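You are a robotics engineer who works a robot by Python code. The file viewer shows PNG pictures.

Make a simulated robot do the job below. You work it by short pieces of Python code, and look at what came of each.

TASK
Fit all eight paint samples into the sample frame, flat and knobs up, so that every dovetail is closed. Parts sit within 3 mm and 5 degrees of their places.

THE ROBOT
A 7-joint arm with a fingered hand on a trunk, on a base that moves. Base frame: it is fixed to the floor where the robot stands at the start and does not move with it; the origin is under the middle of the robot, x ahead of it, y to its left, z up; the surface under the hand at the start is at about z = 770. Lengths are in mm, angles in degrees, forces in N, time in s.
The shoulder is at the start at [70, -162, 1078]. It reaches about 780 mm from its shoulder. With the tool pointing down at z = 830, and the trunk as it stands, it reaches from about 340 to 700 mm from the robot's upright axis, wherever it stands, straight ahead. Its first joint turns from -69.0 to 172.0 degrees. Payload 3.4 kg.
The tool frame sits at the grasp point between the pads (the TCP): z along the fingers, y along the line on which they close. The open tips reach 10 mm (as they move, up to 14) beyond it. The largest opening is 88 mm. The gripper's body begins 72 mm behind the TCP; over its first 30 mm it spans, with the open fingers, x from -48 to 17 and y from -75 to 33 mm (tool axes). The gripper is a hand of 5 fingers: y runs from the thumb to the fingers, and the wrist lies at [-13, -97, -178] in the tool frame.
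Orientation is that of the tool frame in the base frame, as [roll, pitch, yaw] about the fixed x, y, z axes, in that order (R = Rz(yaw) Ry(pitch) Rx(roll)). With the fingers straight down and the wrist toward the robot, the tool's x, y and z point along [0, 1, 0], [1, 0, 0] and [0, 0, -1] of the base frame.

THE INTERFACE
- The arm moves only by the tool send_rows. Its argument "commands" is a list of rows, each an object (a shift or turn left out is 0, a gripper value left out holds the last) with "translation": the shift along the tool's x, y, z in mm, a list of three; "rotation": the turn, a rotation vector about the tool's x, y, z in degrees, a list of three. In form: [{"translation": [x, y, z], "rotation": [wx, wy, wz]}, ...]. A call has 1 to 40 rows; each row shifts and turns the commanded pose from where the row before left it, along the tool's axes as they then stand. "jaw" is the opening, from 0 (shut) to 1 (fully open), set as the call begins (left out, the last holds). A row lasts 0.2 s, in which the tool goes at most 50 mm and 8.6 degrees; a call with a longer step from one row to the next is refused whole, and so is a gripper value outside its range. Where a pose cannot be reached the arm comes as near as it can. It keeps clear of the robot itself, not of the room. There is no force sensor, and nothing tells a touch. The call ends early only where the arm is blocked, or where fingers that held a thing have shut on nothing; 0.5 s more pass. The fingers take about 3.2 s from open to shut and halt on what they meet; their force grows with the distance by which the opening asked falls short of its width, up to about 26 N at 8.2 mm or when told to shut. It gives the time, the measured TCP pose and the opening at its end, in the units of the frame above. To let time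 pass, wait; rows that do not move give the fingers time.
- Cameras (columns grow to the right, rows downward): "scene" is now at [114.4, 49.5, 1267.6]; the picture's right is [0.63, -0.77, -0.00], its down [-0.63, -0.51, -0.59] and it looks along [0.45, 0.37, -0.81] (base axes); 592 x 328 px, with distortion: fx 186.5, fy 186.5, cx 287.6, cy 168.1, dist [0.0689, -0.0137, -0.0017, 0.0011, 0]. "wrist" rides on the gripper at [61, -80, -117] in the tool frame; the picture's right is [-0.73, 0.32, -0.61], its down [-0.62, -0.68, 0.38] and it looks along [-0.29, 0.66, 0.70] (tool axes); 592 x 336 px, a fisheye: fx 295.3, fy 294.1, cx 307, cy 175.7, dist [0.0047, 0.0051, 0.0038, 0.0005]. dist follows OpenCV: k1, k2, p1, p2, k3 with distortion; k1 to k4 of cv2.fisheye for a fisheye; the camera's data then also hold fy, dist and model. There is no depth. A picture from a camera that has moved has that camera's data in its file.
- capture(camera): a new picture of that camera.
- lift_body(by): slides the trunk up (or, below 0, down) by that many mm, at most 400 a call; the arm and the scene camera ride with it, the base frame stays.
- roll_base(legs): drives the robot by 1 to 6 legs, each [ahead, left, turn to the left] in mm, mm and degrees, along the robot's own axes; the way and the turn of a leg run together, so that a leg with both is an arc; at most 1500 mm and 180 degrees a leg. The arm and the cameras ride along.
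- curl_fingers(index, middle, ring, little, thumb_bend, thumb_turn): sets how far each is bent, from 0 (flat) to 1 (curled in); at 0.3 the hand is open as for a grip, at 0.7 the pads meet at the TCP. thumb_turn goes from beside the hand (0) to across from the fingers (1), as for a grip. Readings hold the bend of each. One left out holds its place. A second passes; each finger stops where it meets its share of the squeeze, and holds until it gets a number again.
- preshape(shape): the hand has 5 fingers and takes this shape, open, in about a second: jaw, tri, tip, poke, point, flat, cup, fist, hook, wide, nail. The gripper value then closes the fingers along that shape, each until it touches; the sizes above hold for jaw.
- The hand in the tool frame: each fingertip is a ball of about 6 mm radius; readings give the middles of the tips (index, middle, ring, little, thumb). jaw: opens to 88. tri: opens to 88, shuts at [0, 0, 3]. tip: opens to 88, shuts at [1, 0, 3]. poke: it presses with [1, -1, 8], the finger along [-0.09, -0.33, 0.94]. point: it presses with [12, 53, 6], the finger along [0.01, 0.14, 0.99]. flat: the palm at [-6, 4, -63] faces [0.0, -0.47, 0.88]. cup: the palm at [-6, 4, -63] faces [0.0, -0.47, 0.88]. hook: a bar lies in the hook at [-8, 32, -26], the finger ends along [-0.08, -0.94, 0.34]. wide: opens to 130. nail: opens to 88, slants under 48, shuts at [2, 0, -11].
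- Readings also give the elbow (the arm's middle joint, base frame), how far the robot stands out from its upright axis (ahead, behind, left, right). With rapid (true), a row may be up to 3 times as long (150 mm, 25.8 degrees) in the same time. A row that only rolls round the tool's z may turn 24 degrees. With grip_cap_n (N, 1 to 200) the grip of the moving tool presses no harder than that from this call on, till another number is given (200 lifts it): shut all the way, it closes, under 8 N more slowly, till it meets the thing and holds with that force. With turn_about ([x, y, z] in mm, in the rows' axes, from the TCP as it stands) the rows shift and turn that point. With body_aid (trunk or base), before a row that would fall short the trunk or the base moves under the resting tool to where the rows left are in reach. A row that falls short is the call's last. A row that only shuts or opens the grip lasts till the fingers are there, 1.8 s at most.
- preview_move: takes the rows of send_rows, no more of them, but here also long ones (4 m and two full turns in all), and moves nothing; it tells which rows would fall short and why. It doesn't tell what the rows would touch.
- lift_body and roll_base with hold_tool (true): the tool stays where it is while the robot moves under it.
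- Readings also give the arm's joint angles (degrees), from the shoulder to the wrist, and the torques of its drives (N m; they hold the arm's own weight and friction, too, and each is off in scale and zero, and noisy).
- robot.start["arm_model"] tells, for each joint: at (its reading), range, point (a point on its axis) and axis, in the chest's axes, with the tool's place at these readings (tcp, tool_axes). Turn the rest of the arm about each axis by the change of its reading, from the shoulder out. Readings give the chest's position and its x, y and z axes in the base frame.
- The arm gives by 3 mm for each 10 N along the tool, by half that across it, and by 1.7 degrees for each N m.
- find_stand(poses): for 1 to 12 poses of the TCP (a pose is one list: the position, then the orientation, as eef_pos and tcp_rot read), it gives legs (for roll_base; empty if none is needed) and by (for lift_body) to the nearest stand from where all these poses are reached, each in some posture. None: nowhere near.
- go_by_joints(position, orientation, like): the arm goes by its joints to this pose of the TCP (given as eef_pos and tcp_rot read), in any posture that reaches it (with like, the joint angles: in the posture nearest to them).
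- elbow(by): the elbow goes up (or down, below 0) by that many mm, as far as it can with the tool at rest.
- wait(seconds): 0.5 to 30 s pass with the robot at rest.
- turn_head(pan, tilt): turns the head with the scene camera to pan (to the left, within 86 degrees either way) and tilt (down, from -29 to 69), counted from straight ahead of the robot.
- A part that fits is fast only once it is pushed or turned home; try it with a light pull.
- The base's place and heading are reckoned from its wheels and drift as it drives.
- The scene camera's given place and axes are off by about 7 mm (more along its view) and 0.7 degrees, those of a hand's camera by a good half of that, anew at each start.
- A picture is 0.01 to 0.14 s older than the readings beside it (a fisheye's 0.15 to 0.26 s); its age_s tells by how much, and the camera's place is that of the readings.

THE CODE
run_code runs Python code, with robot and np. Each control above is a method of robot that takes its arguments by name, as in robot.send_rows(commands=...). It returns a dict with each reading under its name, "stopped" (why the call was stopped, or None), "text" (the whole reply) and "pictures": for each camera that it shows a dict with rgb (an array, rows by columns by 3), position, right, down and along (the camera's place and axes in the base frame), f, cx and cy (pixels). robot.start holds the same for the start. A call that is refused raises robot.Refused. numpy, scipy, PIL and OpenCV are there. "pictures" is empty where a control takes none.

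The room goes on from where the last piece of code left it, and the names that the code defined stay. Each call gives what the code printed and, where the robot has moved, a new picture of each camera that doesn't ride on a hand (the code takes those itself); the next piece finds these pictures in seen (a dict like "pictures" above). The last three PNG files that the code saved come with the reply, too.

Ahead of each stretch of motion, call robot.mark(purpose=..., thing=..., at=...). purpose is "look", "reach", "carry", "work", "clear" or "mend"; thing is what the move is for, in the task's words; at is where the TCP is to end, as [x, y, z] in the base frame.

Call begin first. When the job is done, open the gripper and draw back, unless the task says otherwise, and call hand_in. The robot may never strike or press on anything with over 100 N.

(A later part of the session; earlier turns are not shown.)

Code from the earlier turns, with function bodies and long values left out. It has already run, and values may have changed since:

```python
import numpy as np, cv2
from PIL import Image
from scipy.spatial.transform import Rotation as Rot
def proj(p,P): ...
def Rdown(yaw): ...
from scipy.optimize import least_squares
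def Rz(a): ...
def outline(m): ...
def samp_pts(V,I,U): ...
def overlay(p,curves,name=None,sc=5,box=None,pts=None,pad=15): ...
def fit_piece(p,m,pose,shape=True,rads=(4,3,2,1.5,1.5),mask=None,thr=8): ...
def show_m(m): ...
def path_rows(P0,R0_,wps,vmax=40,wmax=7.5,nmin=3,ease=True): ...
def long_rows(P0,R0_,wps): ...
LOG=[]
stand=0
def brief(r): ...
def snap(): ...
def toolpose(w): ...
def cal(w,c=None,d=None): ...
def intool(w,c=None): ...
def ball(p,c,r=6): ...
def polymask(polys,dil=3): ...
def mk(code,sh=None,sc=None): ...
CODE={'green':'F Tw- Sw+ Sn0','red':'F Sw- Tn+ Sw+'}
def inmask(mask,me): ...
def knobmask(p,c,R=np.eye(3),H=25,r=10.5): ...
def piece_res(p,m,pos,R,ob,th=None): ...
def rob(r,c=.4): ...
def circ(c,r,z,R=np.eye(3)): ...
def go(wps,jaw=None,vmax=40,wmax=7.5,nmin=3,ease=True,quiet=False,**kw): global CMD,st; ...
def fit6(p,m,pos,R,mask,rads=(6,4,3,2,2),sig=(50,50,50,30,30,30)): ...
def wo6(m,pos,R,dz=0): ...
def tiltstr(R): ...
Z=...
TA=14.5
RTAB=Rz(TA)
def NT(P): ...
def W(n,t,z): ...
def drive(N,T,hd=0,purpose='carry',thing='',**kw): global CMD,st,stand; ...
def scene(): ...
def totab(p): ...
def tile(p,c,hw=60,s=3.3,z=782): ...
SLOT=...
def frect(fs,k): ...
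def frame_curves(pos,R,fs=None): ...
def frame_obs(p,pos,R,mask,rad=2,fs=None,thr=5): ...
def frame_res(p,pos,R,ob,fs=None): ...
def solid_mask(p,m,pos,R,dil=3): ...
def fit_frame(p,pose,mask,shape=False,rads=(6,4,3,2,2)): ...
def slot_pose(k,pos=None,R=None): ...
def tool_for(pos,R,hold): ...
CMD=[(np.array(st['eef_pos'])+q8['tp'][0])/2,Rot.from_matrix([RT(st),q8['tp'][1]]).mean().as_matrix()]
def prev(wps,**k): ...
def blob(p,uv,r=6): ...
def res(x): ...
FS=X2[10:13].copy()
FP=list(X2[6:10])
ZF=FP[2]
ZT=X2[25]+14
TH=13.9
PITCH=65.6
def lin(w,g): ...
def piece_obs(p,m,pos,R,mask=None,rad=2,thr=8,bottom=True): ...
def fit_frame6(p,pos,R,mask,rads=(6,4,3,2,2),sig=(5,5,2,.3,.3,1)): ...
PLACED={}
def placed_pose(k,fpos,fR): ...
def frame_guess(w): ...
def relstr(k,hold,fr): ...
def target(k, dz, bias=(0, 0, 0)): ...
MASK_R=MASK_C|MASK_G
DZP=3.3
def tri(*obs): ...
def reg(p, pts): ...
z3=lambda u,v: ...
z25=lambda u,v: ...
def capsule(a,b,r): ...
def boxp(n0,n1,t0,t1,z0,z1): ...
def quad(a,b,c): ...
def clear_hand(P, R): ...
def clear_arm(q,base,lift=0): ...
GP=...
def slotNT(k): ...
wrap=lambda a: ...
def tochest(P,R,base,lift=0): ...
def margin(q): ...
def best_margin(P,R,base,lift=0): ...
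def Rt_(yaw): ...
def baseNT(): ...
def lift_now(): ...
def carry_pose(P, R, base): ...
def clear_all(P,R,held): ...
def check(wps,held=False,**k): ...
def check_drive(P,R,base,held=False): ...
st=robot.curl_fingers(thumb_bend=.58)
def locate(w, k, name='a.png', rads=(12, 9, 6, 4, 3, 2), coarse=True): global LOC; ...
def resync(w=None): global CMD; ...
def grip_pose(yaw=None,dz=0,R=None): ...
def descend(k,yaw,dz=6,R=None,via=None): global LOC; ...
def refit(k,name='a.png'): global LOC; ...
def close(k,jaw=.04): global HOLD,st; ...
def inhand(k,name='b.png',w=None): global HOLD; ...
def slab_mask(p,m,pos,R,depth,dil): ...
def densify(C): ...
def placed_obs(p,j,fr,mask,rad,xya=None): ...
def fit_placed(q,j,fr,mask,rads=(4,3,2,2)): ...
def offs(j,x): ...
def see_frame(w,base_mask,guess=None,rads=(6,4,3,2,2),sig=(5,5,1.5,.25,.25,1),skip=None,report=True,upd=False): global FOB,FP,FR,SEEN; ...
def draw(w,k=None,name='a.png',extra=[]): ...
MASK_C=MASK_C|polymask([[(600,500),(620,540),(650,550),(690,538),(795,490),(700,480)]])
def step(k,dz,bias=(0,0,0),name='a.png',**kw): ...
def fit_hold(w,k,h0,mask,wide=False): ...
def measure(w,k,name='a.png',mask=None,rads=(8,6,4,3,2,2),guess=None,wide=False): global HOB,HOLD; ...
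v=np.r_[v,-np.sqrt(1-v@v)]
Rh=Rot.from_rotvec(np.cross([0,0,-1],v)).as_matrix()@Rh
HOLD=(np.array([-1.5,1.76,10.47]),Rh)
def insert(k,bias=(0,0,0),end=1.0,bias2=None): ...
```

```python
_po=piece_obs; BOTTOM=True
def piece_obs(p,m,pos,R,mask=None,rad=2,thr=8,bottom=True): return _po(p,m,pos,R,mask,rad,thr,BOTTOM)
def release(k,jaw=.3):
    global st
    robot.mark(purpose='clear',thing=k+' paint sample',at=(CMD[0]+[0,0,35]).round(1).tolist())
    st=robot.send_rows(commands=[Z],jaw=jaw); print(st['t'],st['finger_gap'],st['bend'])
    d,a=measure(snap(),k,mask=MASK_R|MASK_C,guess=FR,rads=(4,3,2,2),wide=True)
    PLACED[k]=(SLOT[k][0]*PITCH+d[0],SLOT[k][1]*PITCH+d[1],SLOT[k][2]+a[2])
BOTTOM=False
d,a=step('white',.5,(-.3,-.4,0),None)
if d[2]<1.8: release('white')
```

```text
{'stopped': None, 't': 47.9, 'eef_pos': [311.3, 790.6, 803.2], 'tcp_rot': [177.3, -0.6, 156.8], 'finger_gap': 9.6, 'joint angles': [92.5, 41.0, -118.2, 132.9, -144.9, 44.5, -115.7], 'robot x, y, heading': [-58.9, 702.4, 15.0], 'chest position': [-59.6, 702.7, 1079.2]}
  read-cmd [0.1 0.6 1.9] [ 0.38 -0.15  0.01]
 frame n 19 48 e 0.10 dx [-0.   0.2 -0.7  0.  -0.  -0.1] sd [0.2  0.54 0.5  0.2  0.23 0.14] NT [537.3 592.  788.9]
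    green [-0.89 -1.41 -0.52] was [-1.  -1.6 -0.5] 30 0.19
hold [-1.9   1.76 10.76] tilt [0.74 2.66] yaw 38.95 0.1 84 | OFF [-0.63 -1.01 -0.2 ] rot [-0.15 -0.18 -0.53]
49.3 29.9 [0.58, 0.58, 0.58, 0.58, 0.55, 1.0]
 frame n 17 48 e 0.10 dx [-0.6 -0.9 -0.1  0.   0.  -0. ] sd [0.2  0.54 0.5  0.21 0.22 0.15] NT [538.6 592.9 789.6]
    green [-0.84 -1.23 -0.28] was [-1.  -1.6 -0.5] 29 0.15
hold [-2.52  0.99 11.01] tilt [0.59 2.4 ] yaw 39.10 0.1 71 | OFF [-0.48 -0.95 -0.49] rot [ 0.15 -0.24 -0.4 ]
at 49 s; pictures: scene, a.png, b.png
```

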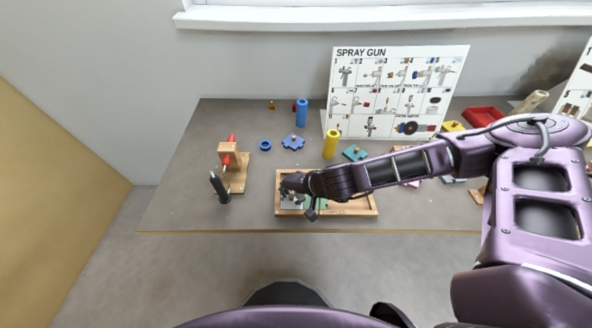

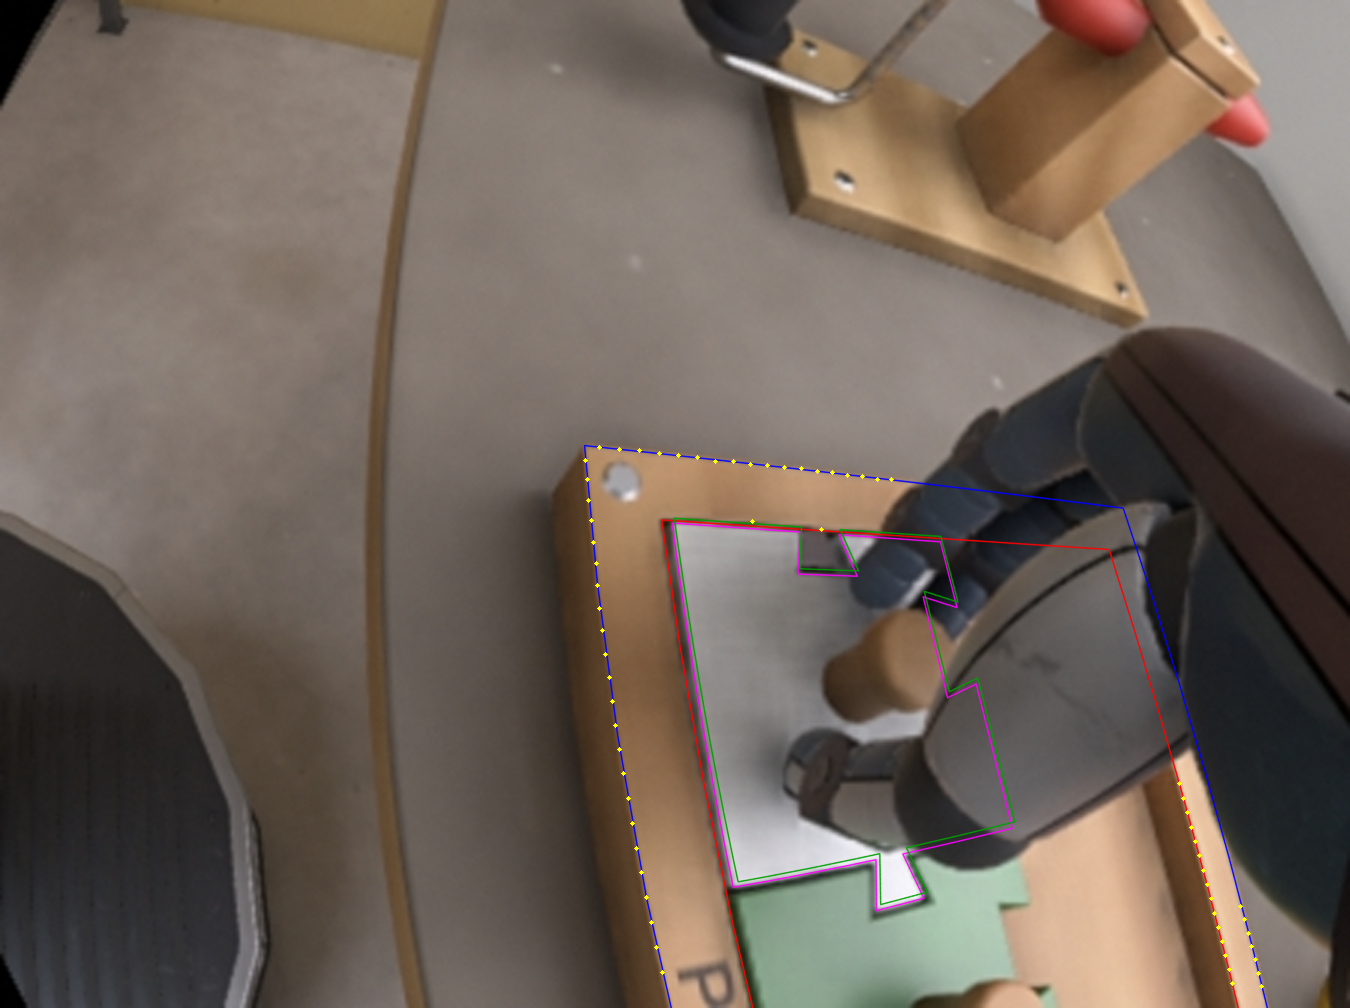

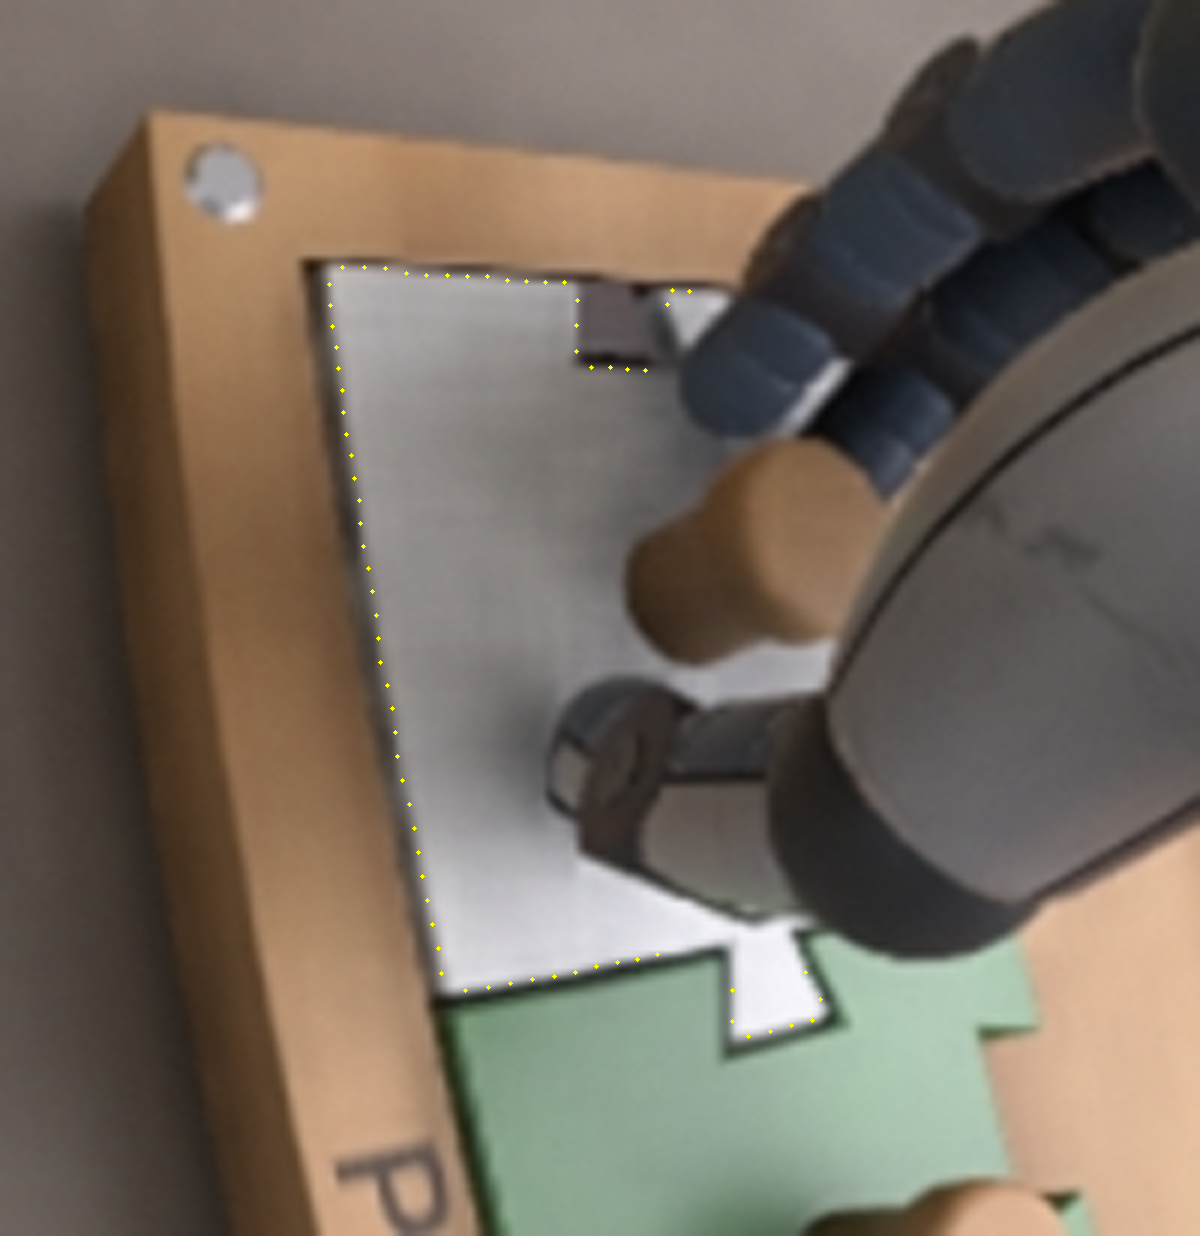

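```python
PLACED['green']=(SLOT['green'][0]*PITCH-.85,SLOT['green'][1]*PITCH-1.25,179.65)
BOTTOM=True; GOFF=np.array([-1.0,1.8,12.6])
wB=[w for w in LOG if w['stand']==stand][0]; locate(wB,'blue',None)
def plan_reach(k,yaw,via,dz=7,R=None):
    global LOC
    X=W(GP[k][0],GP[k][1],ZT); R=Rt_(yaw) if R is None else R; P=X-R@GOFF+[0,0,dz]
    LOC=(R.T@(X-P),R.T@Rz(GP[k][2]+TA))
    return via+[(P+[0,0,32],R),(P,R,1.6)]
def up(h=35): return (CMD[0]+[0,0,h],CMD[1],1.8)
wps=plan_reach('blue',75,[up(),(W(630,685,865),Rt_(108))]); ok,c=check(wps)
if ok and c>20:
    robot.mark(purpose='reach',thing='blue paint sample',at=(wps[-1][0]-[0,0,7]).round(1).tolist())
    go(wps,jaw=.38); pos=refit('blue')
```

```text
in tool [121.87 126.49 146.53] tilt [-0.21  0.02] yaw -134.10 0.1 159 NT [756.  679.5 783.5] -38.7
clear 112rb 118rb 123rb 126rb 132rb 112yr 91yr 77yr 70yr 71yr 70yr 58br 57br 57br 57br
every row is in reach
{'stopped': None, 't': 52.6, 'eef_pos': [560.7, 849.3, 802.7], 'tcp_rot': [-179.9, -0.1, 89.3], 'finger_gap': 35.3, 'joint angles': [89.5, 11.3, -110.9, 68.5, -122.1, 63.4, -92.2], 'robot x, y, heading': [-59.0, 702.4, 15.0], 'chest position': [-59.5, 702.6, 1078.4]}
  read-cmd [ 0.7  1.2 -0.5] [ 0.1  0.1 -0.2]
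in tool [ 0.16  2.86 20.69] tilt [-0.37  0.31] yaw -113.44 0.27 106
at 53 s; pictures: scene, a.png
```

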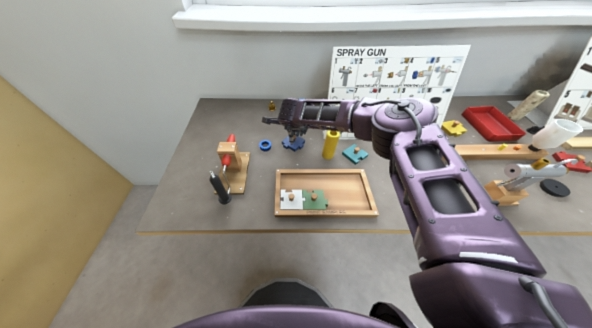

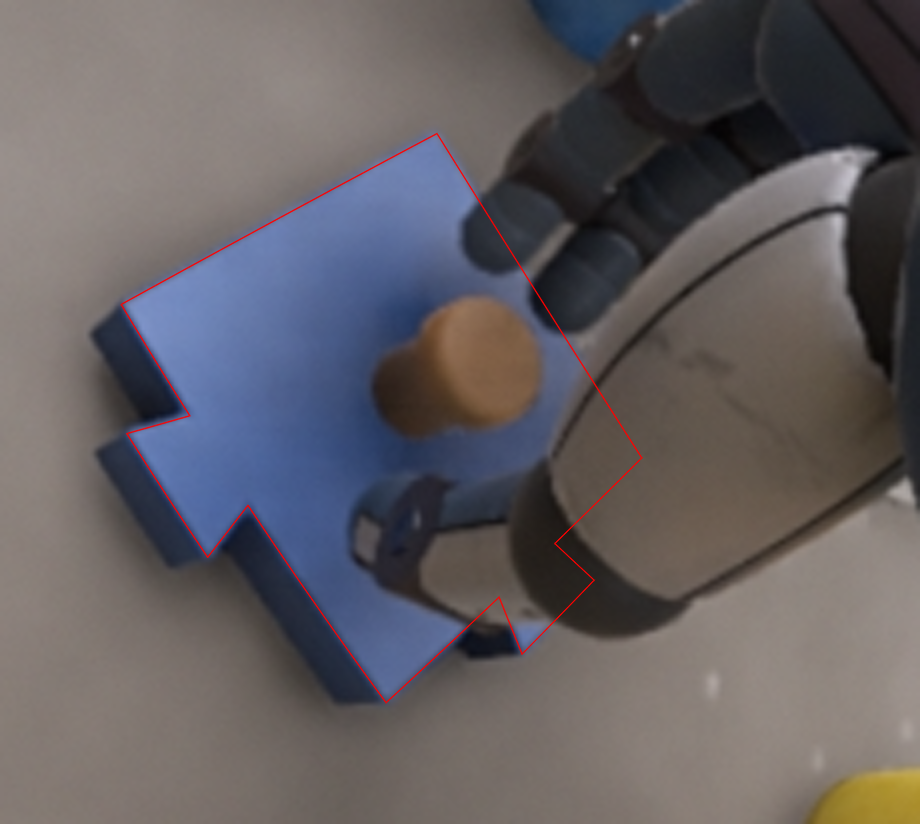

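```python
def inhand(k,name='b.png',w=None):
    global HOLD
    w=w or snap(); pos,Rp,e,ob=fit_hold(w,k,HOLD,MASK_C,True); HOLD=(pos,Rp)
    print('hold',pos.round(2),tiltstr(Rp),round(e,2),len(ob[0]))
    if name: overlay(intool(w),[wo6(mk(CODE[k]),pos,Rp)],name,4,(170,130,400,336),pts=ob[3])
    return pos
def close(k,jaw=.04):
    global st,HOLD
    go([grip_pose()],nmin=2,ease=False,jaw=.2,quiet=True)
    st=robot.send_rows(commands=[Z],jaw=jaw,grip_cap_n=20); print(st['t'],st['finger_gap'],st['bend'],st['fingertips'])
    HOLD=(GOFF-[0,0,1.2],LOC[1]); return inhand(k,'c.png')
def to_hover(k,via,dz=23,**kw):
    Pt,Rt=tool_for(*slot_pose(k),HOLD); wps=via+[(Pt+[0,0,dz+32],Rt),(Pt+[0,0,dz],Rt,1.5)]
    ok,c=check(wps,True,**kw); print('end yaw',Rot.from_matrix(RTAB.T@Rt).as_euler('xyz',degrees=True).round(1))
    return wps,ok,c,Pt
pos=close('blue')
if np.abs(pos-GOFF).max()<3:
    wps,ok,c,Pt=to_hover('blue',[up(35),(W(665,685,862),Rt_(97))])
    if ok and c>15:
        robot.mark(purpose='carry',thing='blue paint sample',at=Pt.round(1).tolist())
        go(wps); measure(snap(),'blue',wide=True)
```

```text
54.5 13.2 [0.69, 0.65, 0.68, 0.68, 0.66, 1.0] [[5.9, 9.5, 2.1], [-8.5, 12.2, 2.9], [-23.4, 9.8, 0.3], [-36.4, 10.1, -10.2], [0.8, -7.1, 0.6]]
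hold [-3.3   4.31 11.28] tilt [-2.2   3.79] yaw -117.33 0.15 110
clear 34ri 35ri 40ri 49ri 57ri 67ri 80yr 102yr 100rb 96rb 90rb 87rb
every row is in reach
end yaw [176.2   2.2 119.2]
{'stopped': None, 't': 57.4, 'eef_pos': [371.2, 812.6, 826.1], 'tcp_rot': [176.2, 2.1, 133.4], 'finger_gap': 5.1, 'joint angles': [95.5, 32.7, -114.8, 126.8, -143.9, 61.1, -95.4], 'robot x, y, heading': [-59.0, 702.4, 15.0], 'chest position': [-59.0, 702.6, 1078.7]}
  read-cmd [0.8 0.9 0.4] [ 0.07  0.07 -0.28]
 frame n 30 56 e 0.19 dx [-0.6 -0.4  0.4  0.  -0.2  0.2] sd [0.13 0.21 0.33 0.22 0.2  0.09] NT [538.6 592.2 788.2]
    white [-0.33 -0.99 -0.6 ] was [-0.48 -0.95 -0.4 ] 70 0.09
hold [-0.55  6.95 12.36] tilt [-5.74  0.74] yaw -123.74 0.34 33 | OFF [ 0.73  6.28 22.87] rot [ 4.85 -0.72 -6.42]
at 57 s; pictures: scene, c.png, a.png, b.png
```

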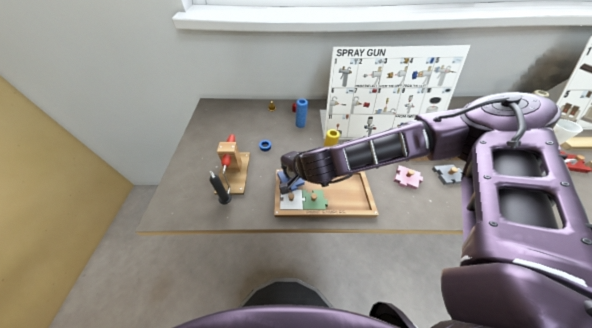

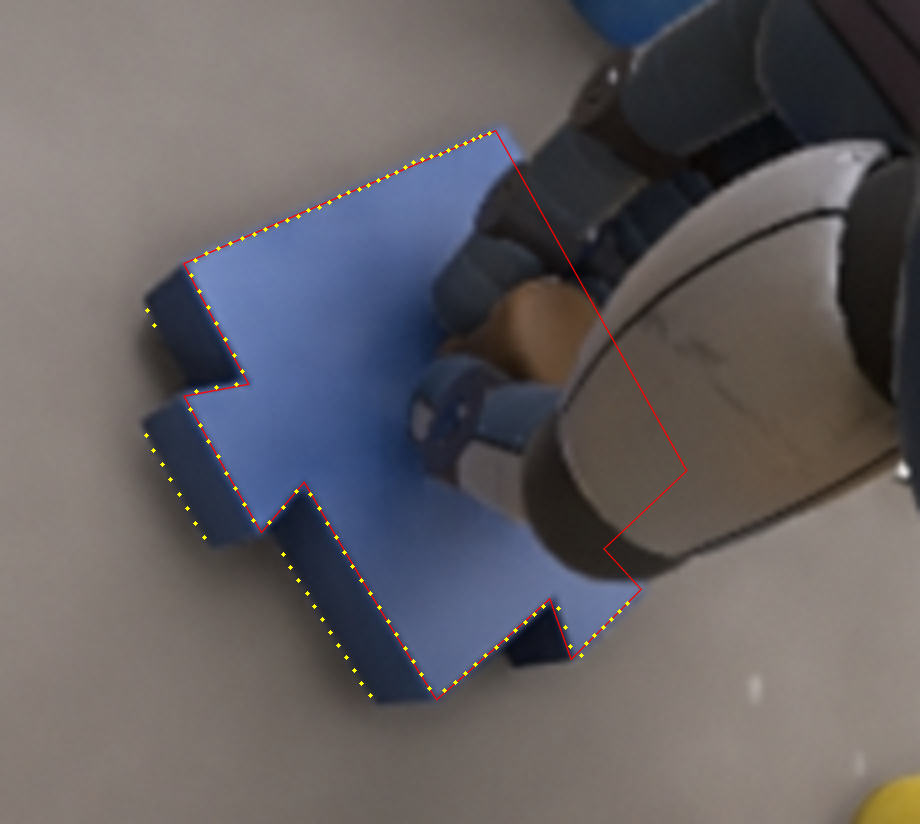

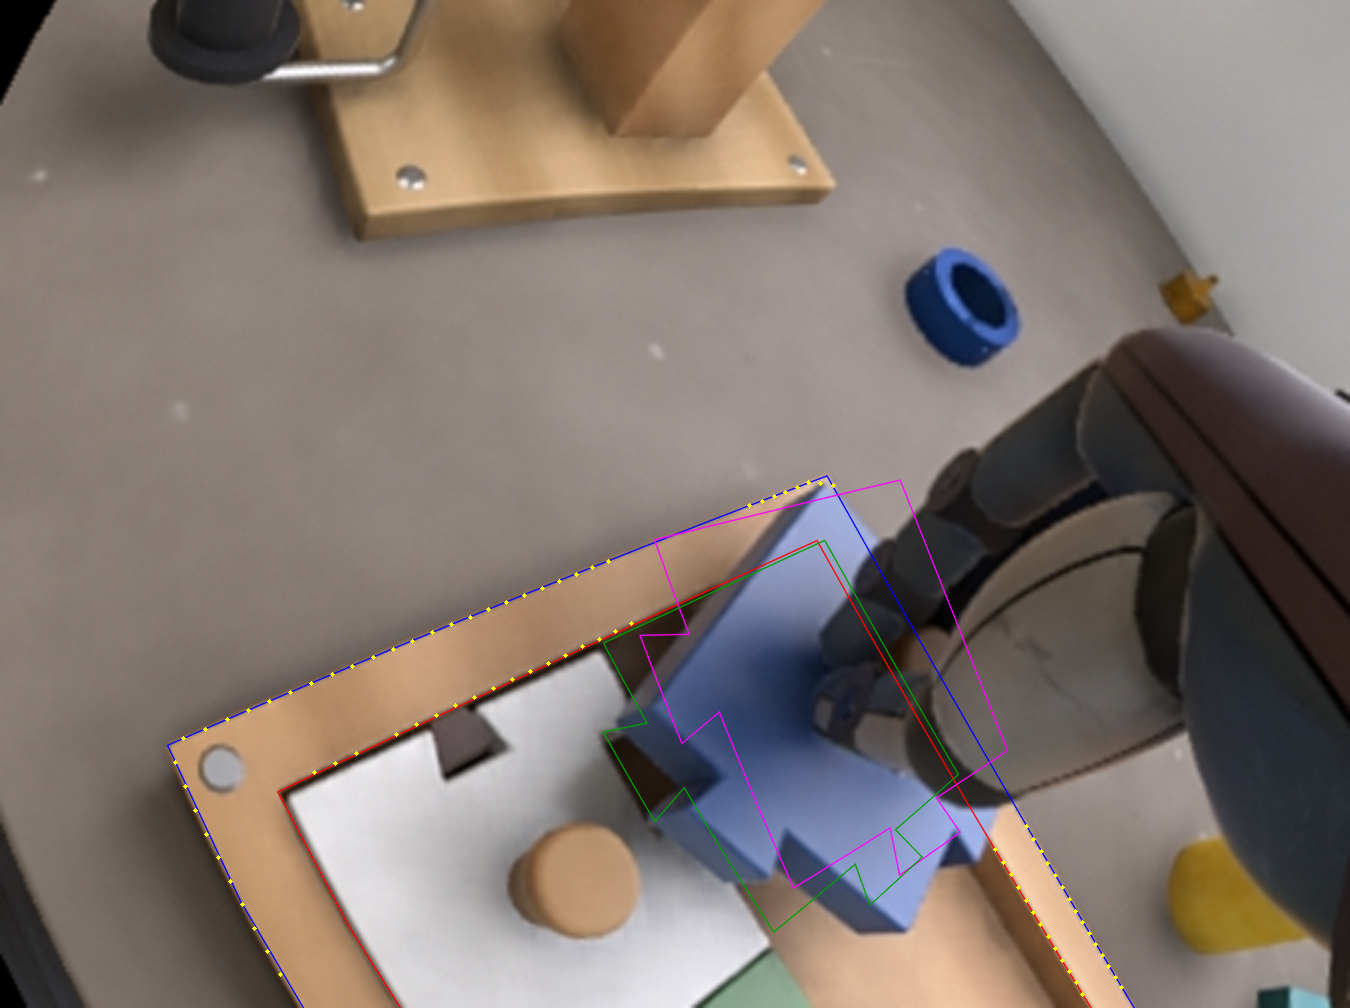

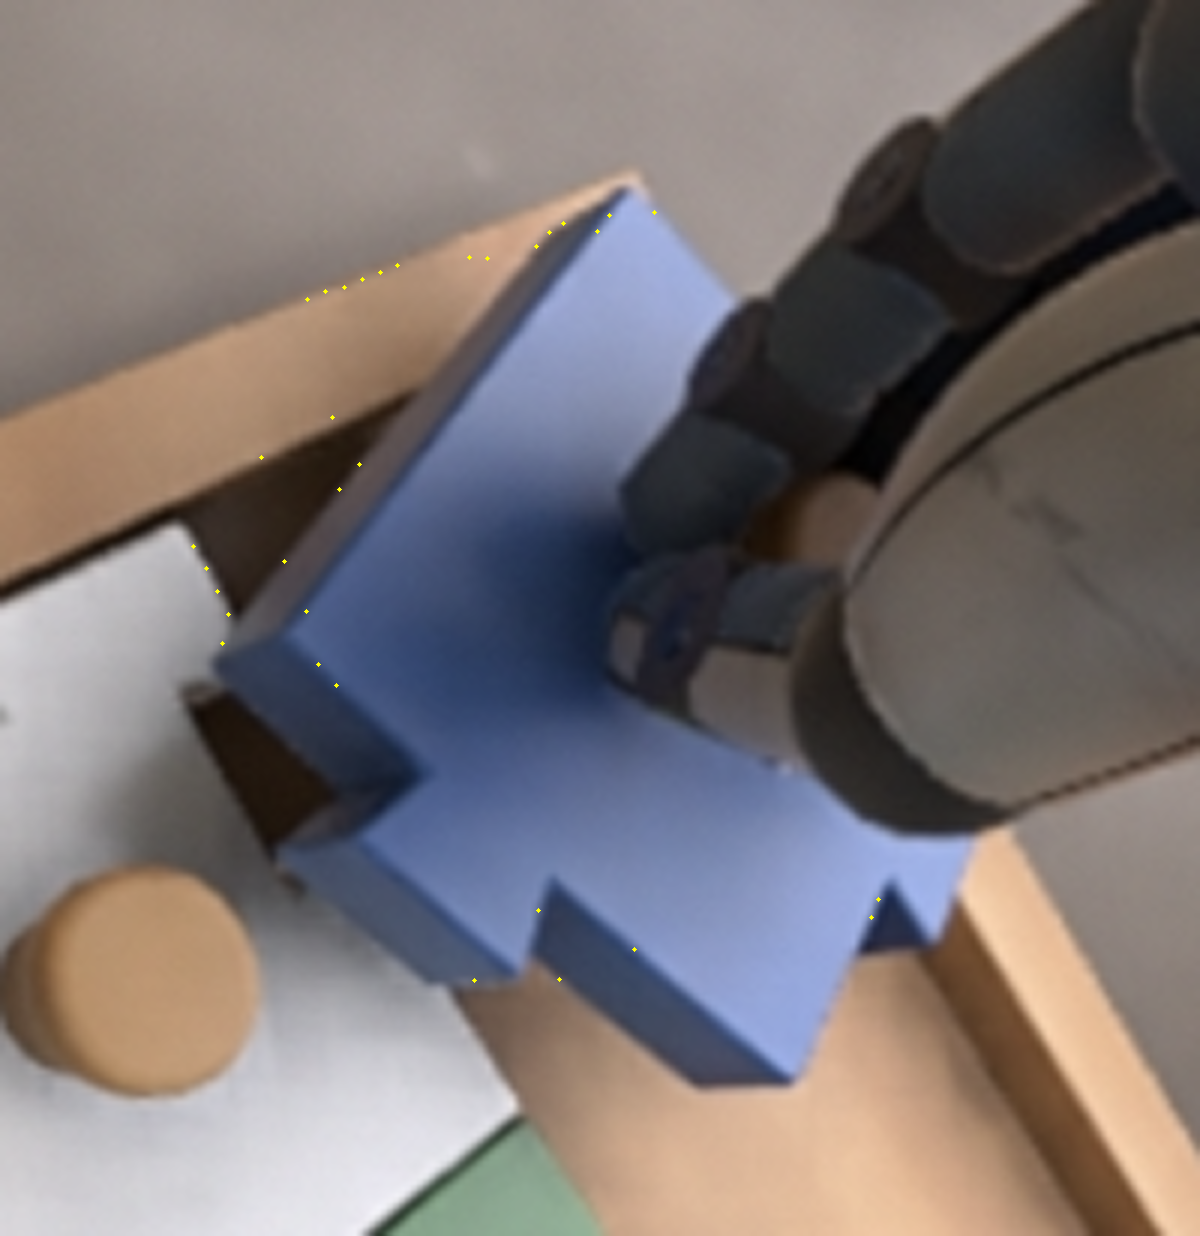

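```python
def pnp(w,k,idx,uv,sc=6,org=(170,130)):
    V=outline(mk(CODE[k]))[idx]; V=np.c_[V,0*V[:,0]]; U=(np.array(uv)+.5)/sc-.5+org; q=intool(w)
    un=lambda x:(HOLD[0]+x[:3],Rot.from_rotvec(x[3:],degrees=True).as_matrix()@HOLD[1])
    o=least_squares(lambda x:(proj(q,V@un(x)[1].T+un(x)[0])-U).ravel(),np.zeros(6)); print('pnp',np.abs(o.fun).max()); return un(o.x)
HOLD=pnp(LOG[-1],'blue',[1,2,3,4,5,6,7,8,9],[(628,186),(290,632),(428,772),(358,835),(520,978),(553,878),(793,1082),(891,880),(940,942)])
measure(LOG[-1],'blue',None); print(st['bend'],st['fingertips'])
measure(snap(),'blue');
print((FR[1].T@(wo6(mk(CODE['blue']),*HOLD,-TH)-FR[0]).T).T.round(1))
```

```text
pnp 0.9329745301473338
 frame n 35 62 e 0.19 dx [ 0.1  0.   0.3  0.1 -0.3 -0. ] sd [0.13 0.21 0.32 0.23 0.21 0.09] NT [538.6 592.3 788.2]
    white [-0.28 -1.03 -0.6 ] was [-0.48 -0.95 -0.4 ] 68 0.1
hold [-6.23  1.46 12.3 ] tilt [-6.68  4.3 ] yaw -95.63 0.28 123 | OFF [-1.54 -1.41 22.97] rot [ 4.57  1.81 21.53]
[0.72, 0.64, 0.71, 0.71, 0.68, 1.0] [[6.0, 3.3, 2.1], [-9.1, 12.8, 4.1], [-22.7, 3.5, 1.0], [-36.5, 5.2, -10.0], [-0.1, -8.1, 1.9]]
 frame n 35 62 e 0.19 dx [ 0.  -0.   0.3  0.1 -0.3 -0. ] sd [0.13 0.21 0.32 0.23 0.21 0.09] NT [538.6 592.3 788.2]
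    white [-0.27 -1.03 -0.6 ] was [-0.48 -0.95 -0.4 ] 68 0.11
hold [-6.23  1.45 12.28] tilt [-6.66  4.3 ] yaw -95.62 0.28 123 | OFF [-1.55 -1.4  22.99] rot [ 4.56  1.8  21.54]
[[ 72.2  80.    9.3]
 [ 48.7 139.6  14.6]
 [-11.  115.9  15.6]
 [ -4.7 100.   14.2]
 [-14.   98.9  14.5]
 [ -7.1  81.5  13. ]
 [  0.4  87.   13. ]
 [ 12.5  56.4  10.3]
 [ 35.8  65.7   9.9]
 [ 36.9  56.4   9.2]
 [ 54.4  63.3   8.9]
 [ 48.9  70.8   9.7]]
at 57 s; pictures: a.png, b.png
```

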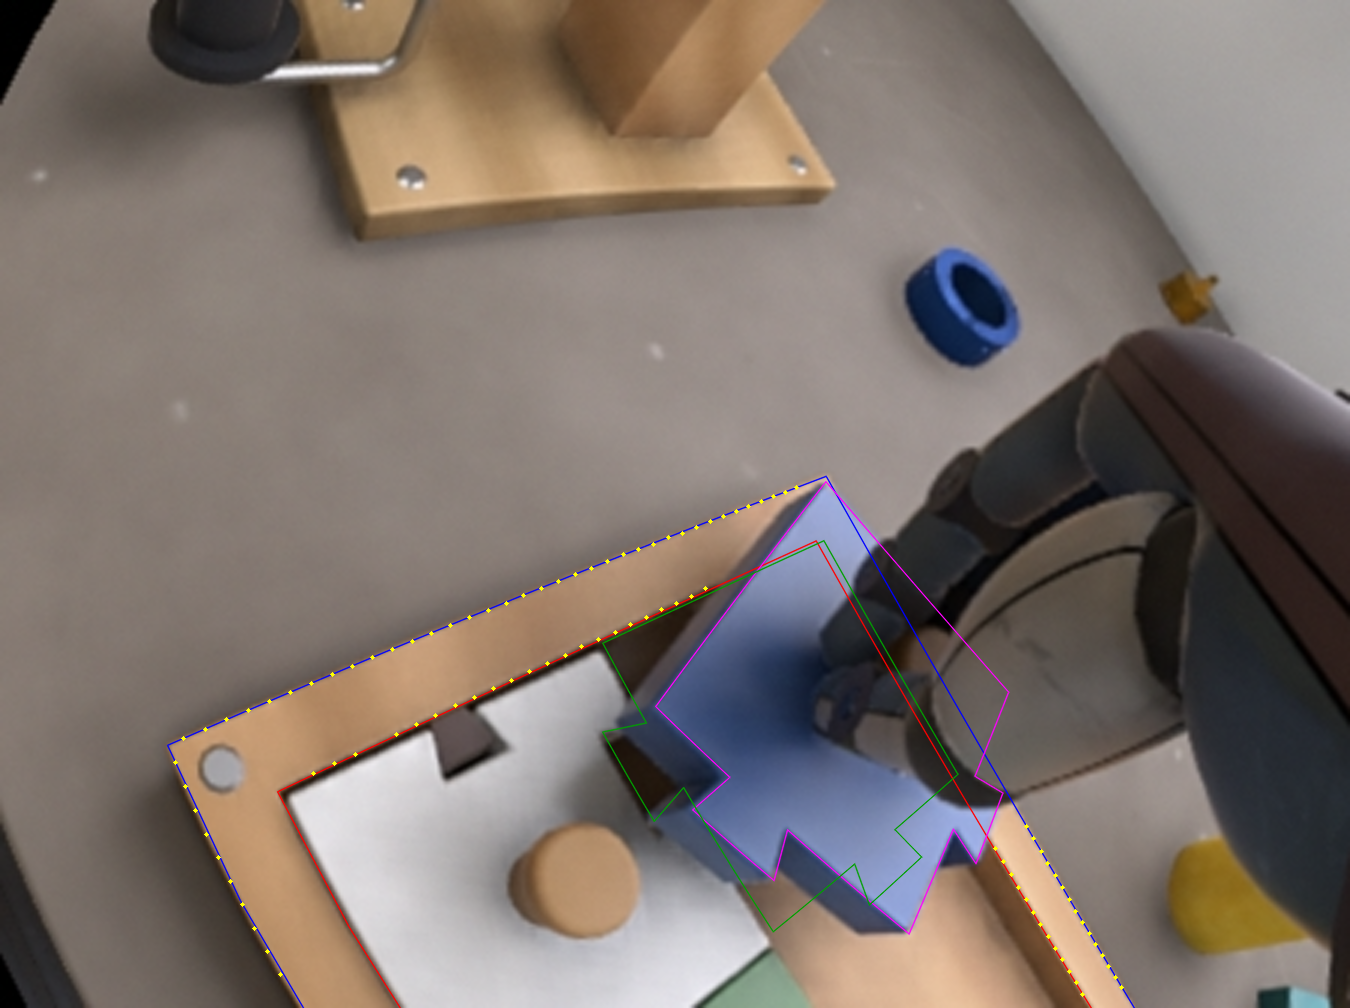

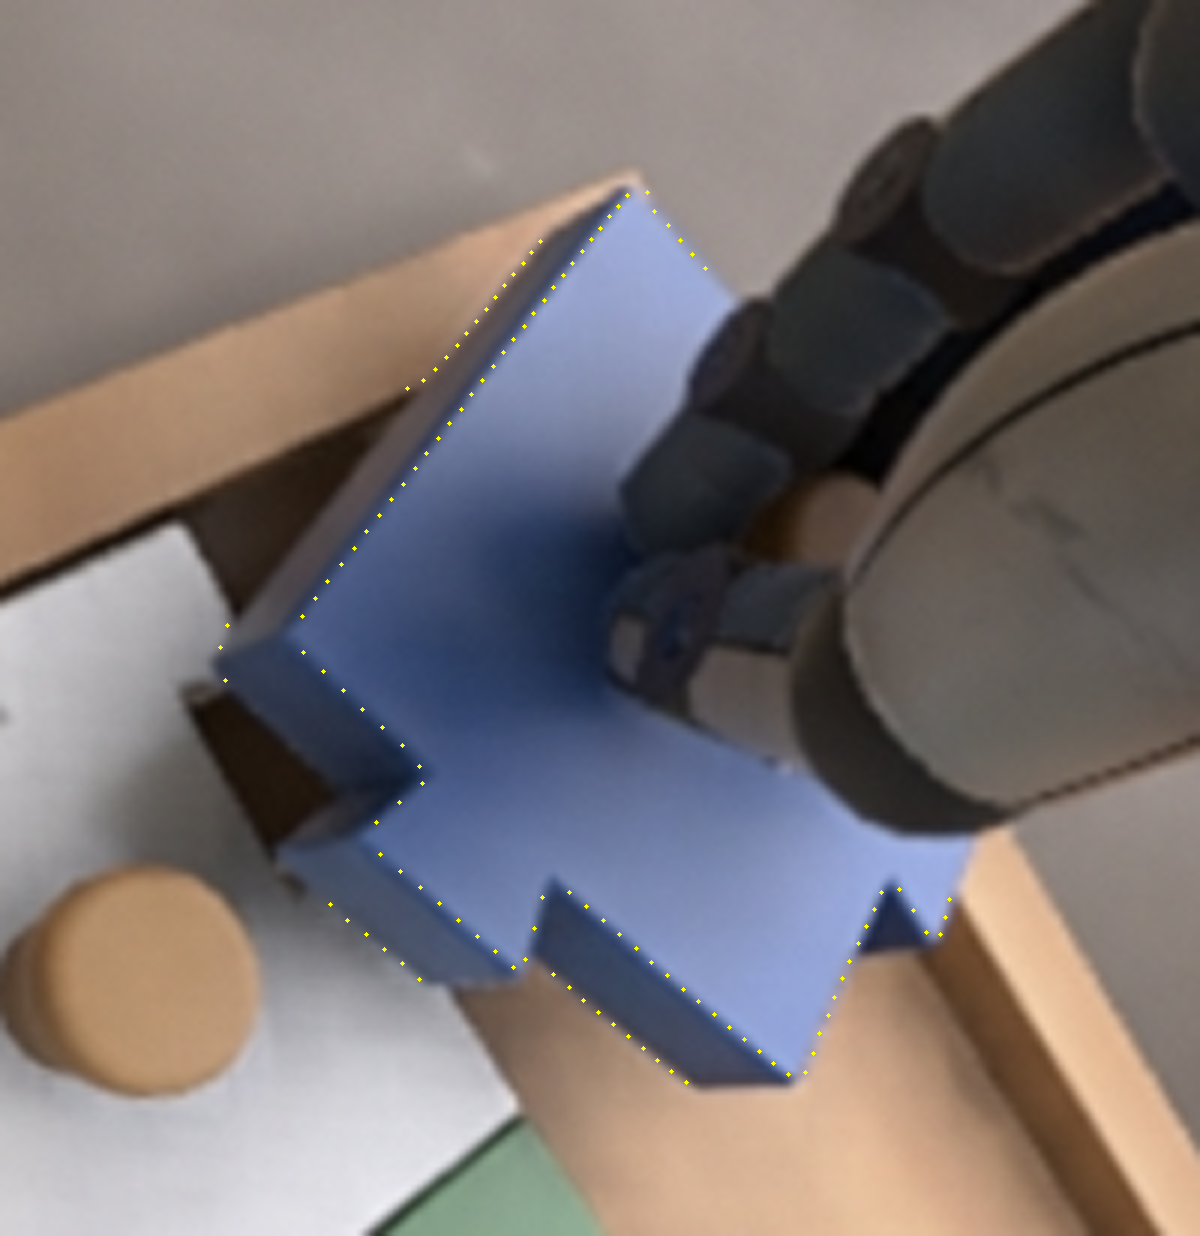

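```python
PLACED['white']=tuple(SEEN['white'][0])
step('blue',18,(-.1,-.6,0),wmax=5); print(st['bend'])
```

```text
{'stopped': None, 't': 59.0, 'eef_pos': [373.5, 816.6, 821.1], 'tcp_rot': [175.6, 7.1, 112.0], 'finger_gap': 5.3, 'joint angles': [101.9, 17.5, -122.2, 124.2, -137.8, 77.8, -69.1], 'robot x, y, heading': [-59.0, 702.4, 15.0], 'chest position': [-59.0, 703.6, 1077.0]}
  read-cmd [0.7 0.8 1. ] [-0.03 -0.03 -0.08]
 frame n 58 73 e 0.09 dx [-0.5  2.3  2.5  0.1  0.3  0. ] sd [0.12 0.66 0.77 0.23 0.1  0.06] NT [542.1 592.  786.4]
    white [-2.04 -1.12 -0.53] was [-0.27 -1.03 -0.6 ] 57 0.15
hold [-6.7   1.67 12.86] tilt [-6.3   2.55] yaw -95.12 0.15 102 | OFF [-2.11 -0.23 19.14] rot [-0.65 -2.03  0.81]
[0.72, 0.65, 0.71, 0.71, 0.68, 1.0]
at 59 s; pictures: scene, a.png, b.png
```

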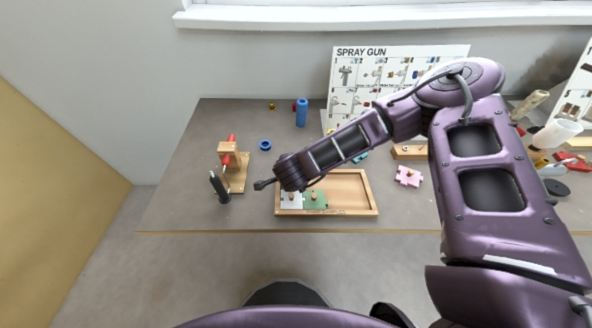

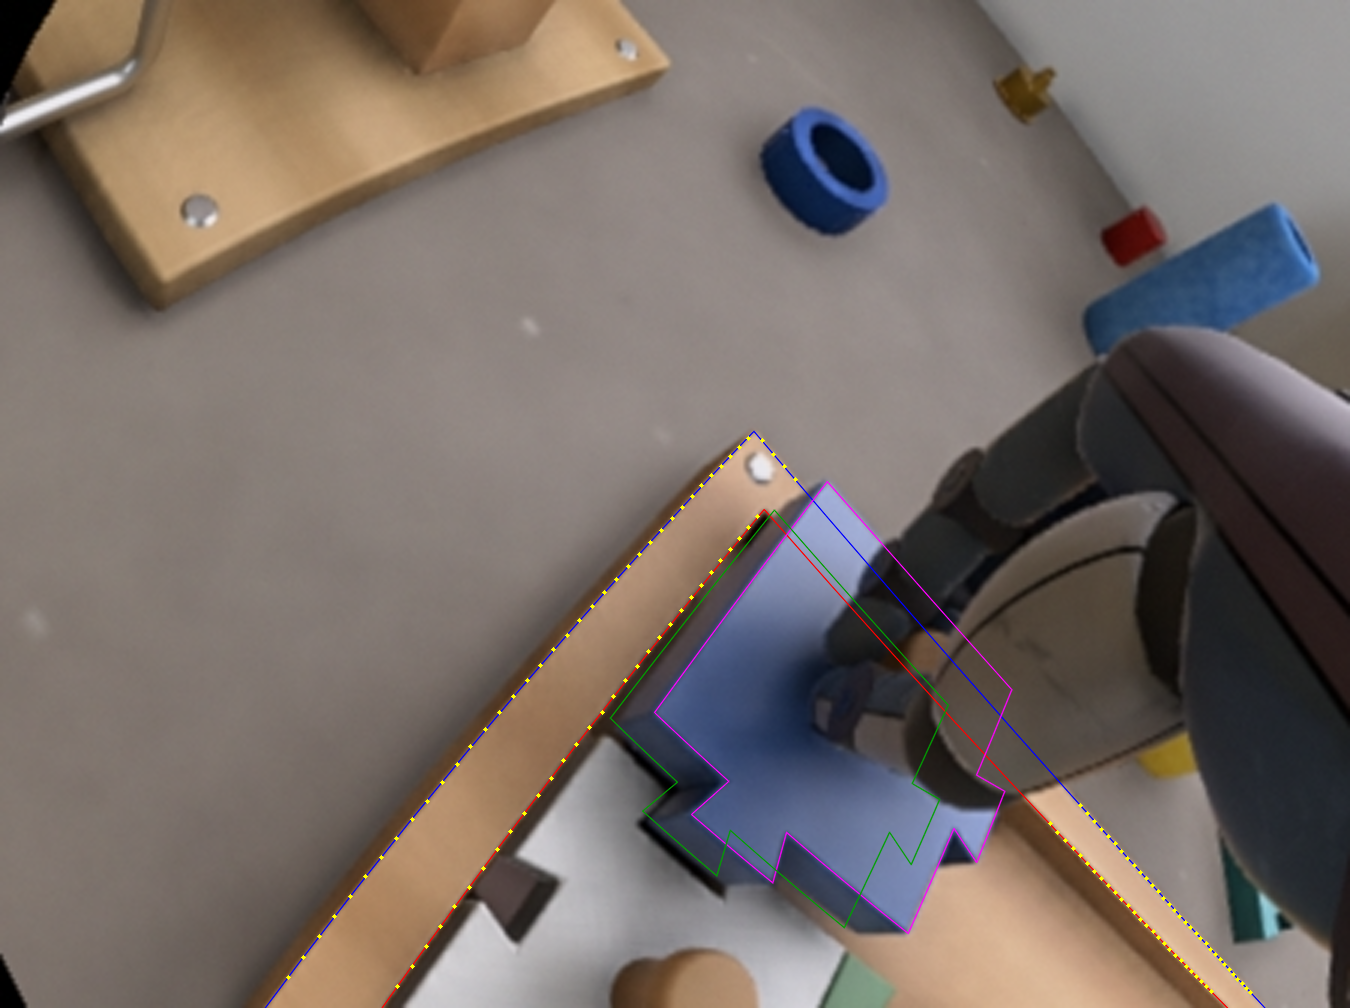

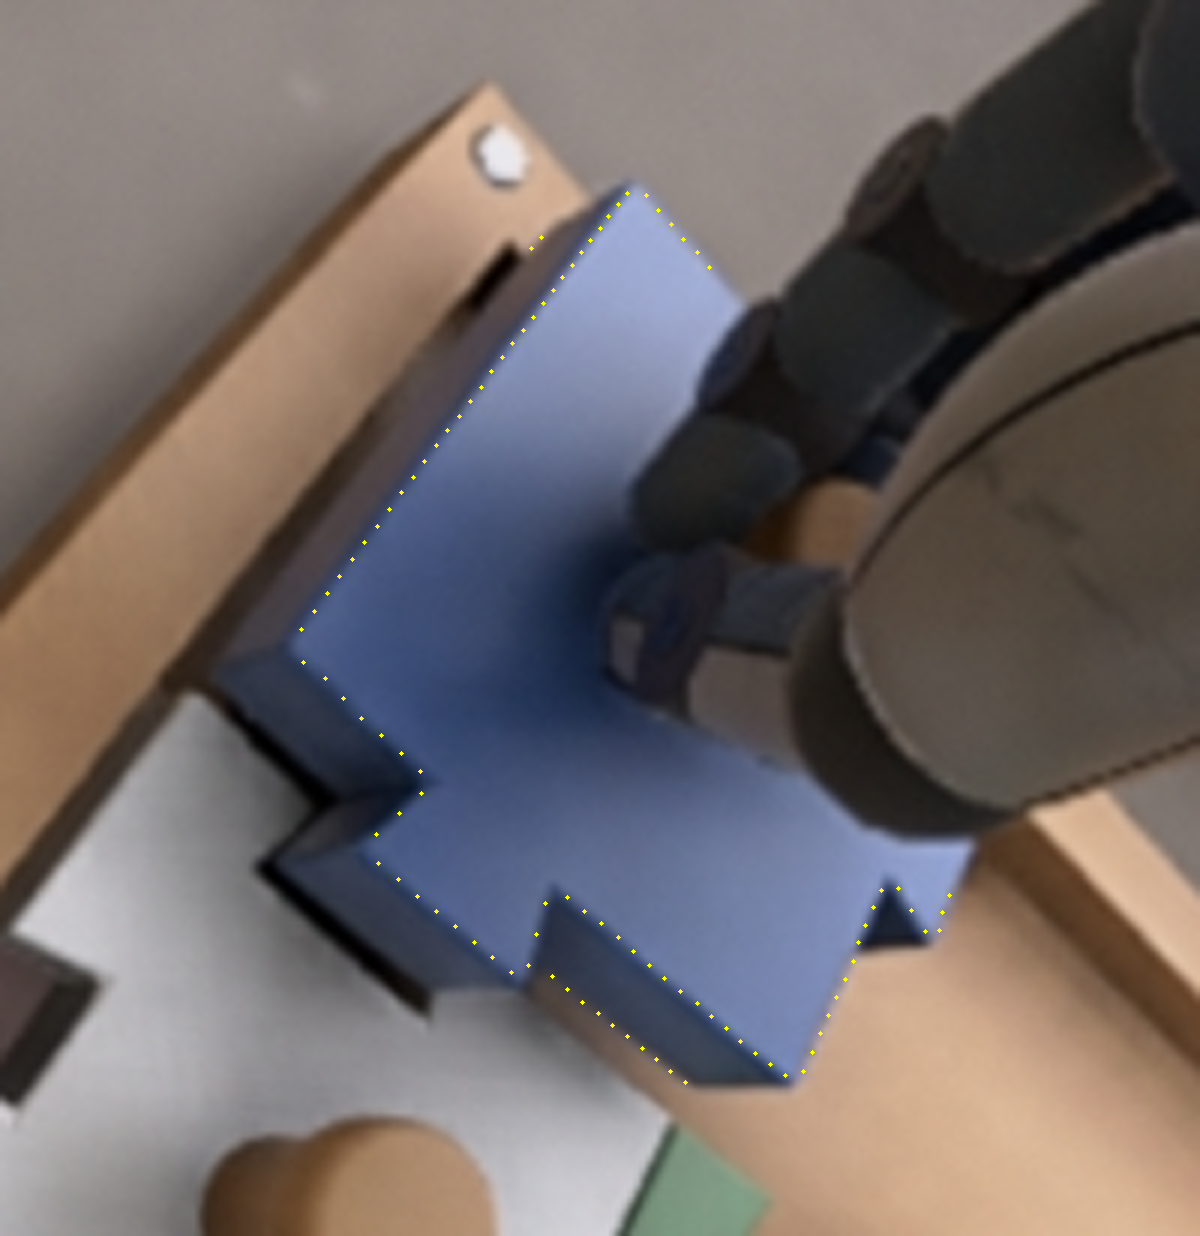

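```python
def nearflag(p,m,pos,R,ob):
    P,_,_=samp_pts(outline(m),ob[0],ob[1]); Pw=P@R.T+pos
    return ((((proj(p,Pw-TH*R[:,2])-proj(p,Pw))*ob[4]).sum(1)>1.5)&(ob[2]==0))*1.
def fit6(p,m,pos,R,mask,rads=(6,4,3,2,2),sig=(50,50,50,30,30,30)):
    global DELTA
    pos=np.array(pos,float); x=np.zeros(7)
    un=lambda x:(pos+x[:3],Rot.from_rotvec(x[3:6],degrees=True).as_matrix()@R)
    for rad in rads:
        ob=piece_obs(p,m,*un(x),mask,rad,thr=3.5); nf=nearflag(p,m,*un(x),ob)
        o=least_squares(lambda x:np.r_[rob(piece_res(p,m,*un(x),ob)+nf*x[6],max(.5,rad/4))/.6,x/np.r_[sig,.35]],x); x=o.x
    DELTA=x[6]
    return *un(x),np.median(np.abs(o.fun[:-7]))*.6,ob
def see_frame(w,base_mask,guess=None,rads=(6,4,3,2,2),sig=(3,3,1.2,.25,.25,.7),skip=None,psig=.25):
    global FR,FOB,FP,SEEN,POB
    q=intool(lin(w,1.8)); g0=guess or frame_guess(w); J=[j for j in PLACED if j!=skip]; x=np.zeros(7+4*len(J))
    un=lambda x:(g0[0]+x[:3],Rot.from_rotvec(x[3:6],degrees=True).as_matrix()@g0[1])
    xya=lambda x,i:np.array(PLACED[J[i]])+x[7+4*i:10+4*i]
    def pp(x,i,fr): a=xya(x,i); return fr[0]+fr[1]@np.array([a[0],a[1],DZP]),fr[1]@Rz(a[2])
    fsx=lambda x:FS+np.array([-.5,-.5,1])*x[6]
    S=np.r_[sig,.3,np.tile([psig,psig,psig,.35],len(J))]; Ms=[mk(CODE[j]) for j in J]
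    for rad in rads:
        mm=base_mask.copy(); km=base_mask.copy(); fr=un(x)
        for i,j in enumerate(J): mm|=slab_mask(q,Ms[i],*pp(x,i,fr),DZP,2); km|=knobmask(q,*pp(x,i,fr),22,9.5)
        FOB=frame_obs(q,*fr,mm,rad,thr=3); POB={}
        if rad<=4:
            for i,j in enumerate(J):
                ob=placed_obs(q,j,fr,km,rad,xya(x,i))
                if len(ob[0])>=8: POB[i]=(ob,nearflag(q,Ms[i],*pp(x,i,fr),ob))
        def res(x):
            fr=un(x); r=[frame_res(q,*fr,FOB,fsx(x))]+[piece_res(q,Ms[i],*pp(x,i,fr),ob)+nf*x[10+4*i] for i,(ob,nf) in POB.items()]
            return np.r_[rob(np.concatenate(r),max(.5,rad/4))/.6,x/S]
        o=least_squares(res,x,max_nfev=15); x=o.x
    FR=un(x); sd=np.sqrt(np.diag(np.linalg.inv(o.jac.T@o.jac)))
    P,R=cal(w)['tp']; X=P+R@FR[0]; FP=[X[0],X[1],ZF,np.degrees(np.arctan2(*(R@FR[1])[[1,0],0]))]
    print(' frame n',len(FOB[0][0]),len(FOB[1][0]),'e %.2f'%(np.median(np.abs(o.fun))*.6),'dx',x[:7].round(1),'sd',sd[:6].round(2),'NT',NT(X).round(1))
    SEEN={J[i]:(xya(x,i),len(ob[0])) for i,(ob,nf) in POB.items()}
    for j,r in SEEN.items(): print('   ',j,offs(j,r[0]),'was',offs(j,PLACED[j]),r[1])
def measure(w,k,name='a.png',mask=None,rads=(8,6,4,3,2,2),guess=None,wide=False):
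    global HOLD,HOB
    mask=MASK_C if mask is None else mask; m=mk(CODE[k]); q=intool(lin(w,1.8))
    pos,Rp,e,HOB=fit_hold(w,k,HOLD,mask,wide); HOLD=(pos,Rp)
    see_frame(w,mask|(solid_mask(q,m,*HOLD,2) if BOTTOM else slab_mask(q,m,*HOLD,5,2)),guess,rads,skip=k); d,a=relstr(k,HOLD,FR)
    print('hold',pos.round(2),tiltstr(Rp),round(e,2),len(HOB[0]),'dl %.2f'%DELTA,'| OFF',d.round(2),'rot',a.round(2))
    w['FR']=FR; w['HOLD']=HOLD; w['k']=k
    if name:
        draw(w,k,name); overlay(intool(w),[wo6(m,*HOLD,-TH)] if BOTTOM else [],'b.png',6,(170,130,370,336),pts=np.concatenate([HOB[3]]+[ob[3] for ob,_ in POB.values()]))
    return d,a
measure(LOG[-1],'blue');
```

```text
frame n 57 72 e 0.09 dx [ 0.7 -2.5 -0.5 -0.1  0.1 -0.  -0.3] sd [0.07 0.23 0.36 0.16 0.1  0.05] NT [539.5 592.4 788.8]
    green [-0.93 -1.29 -0.34] was [-0.85 -1.25 -0.35] 9
    white [-0.41 -0.88 -0.59] was [-0.27 -1.03 -0.6 ] 54
hold [-6.17  1.07 12.08] tilt [-6.5   2.69] yaw -95.07 0.12 102 dl -0.59 | OFF [-0.18 -0.18 17.27] rot [-0.49 -1.76  0.83]
at 59 s; pictures: a.png, b.png
```

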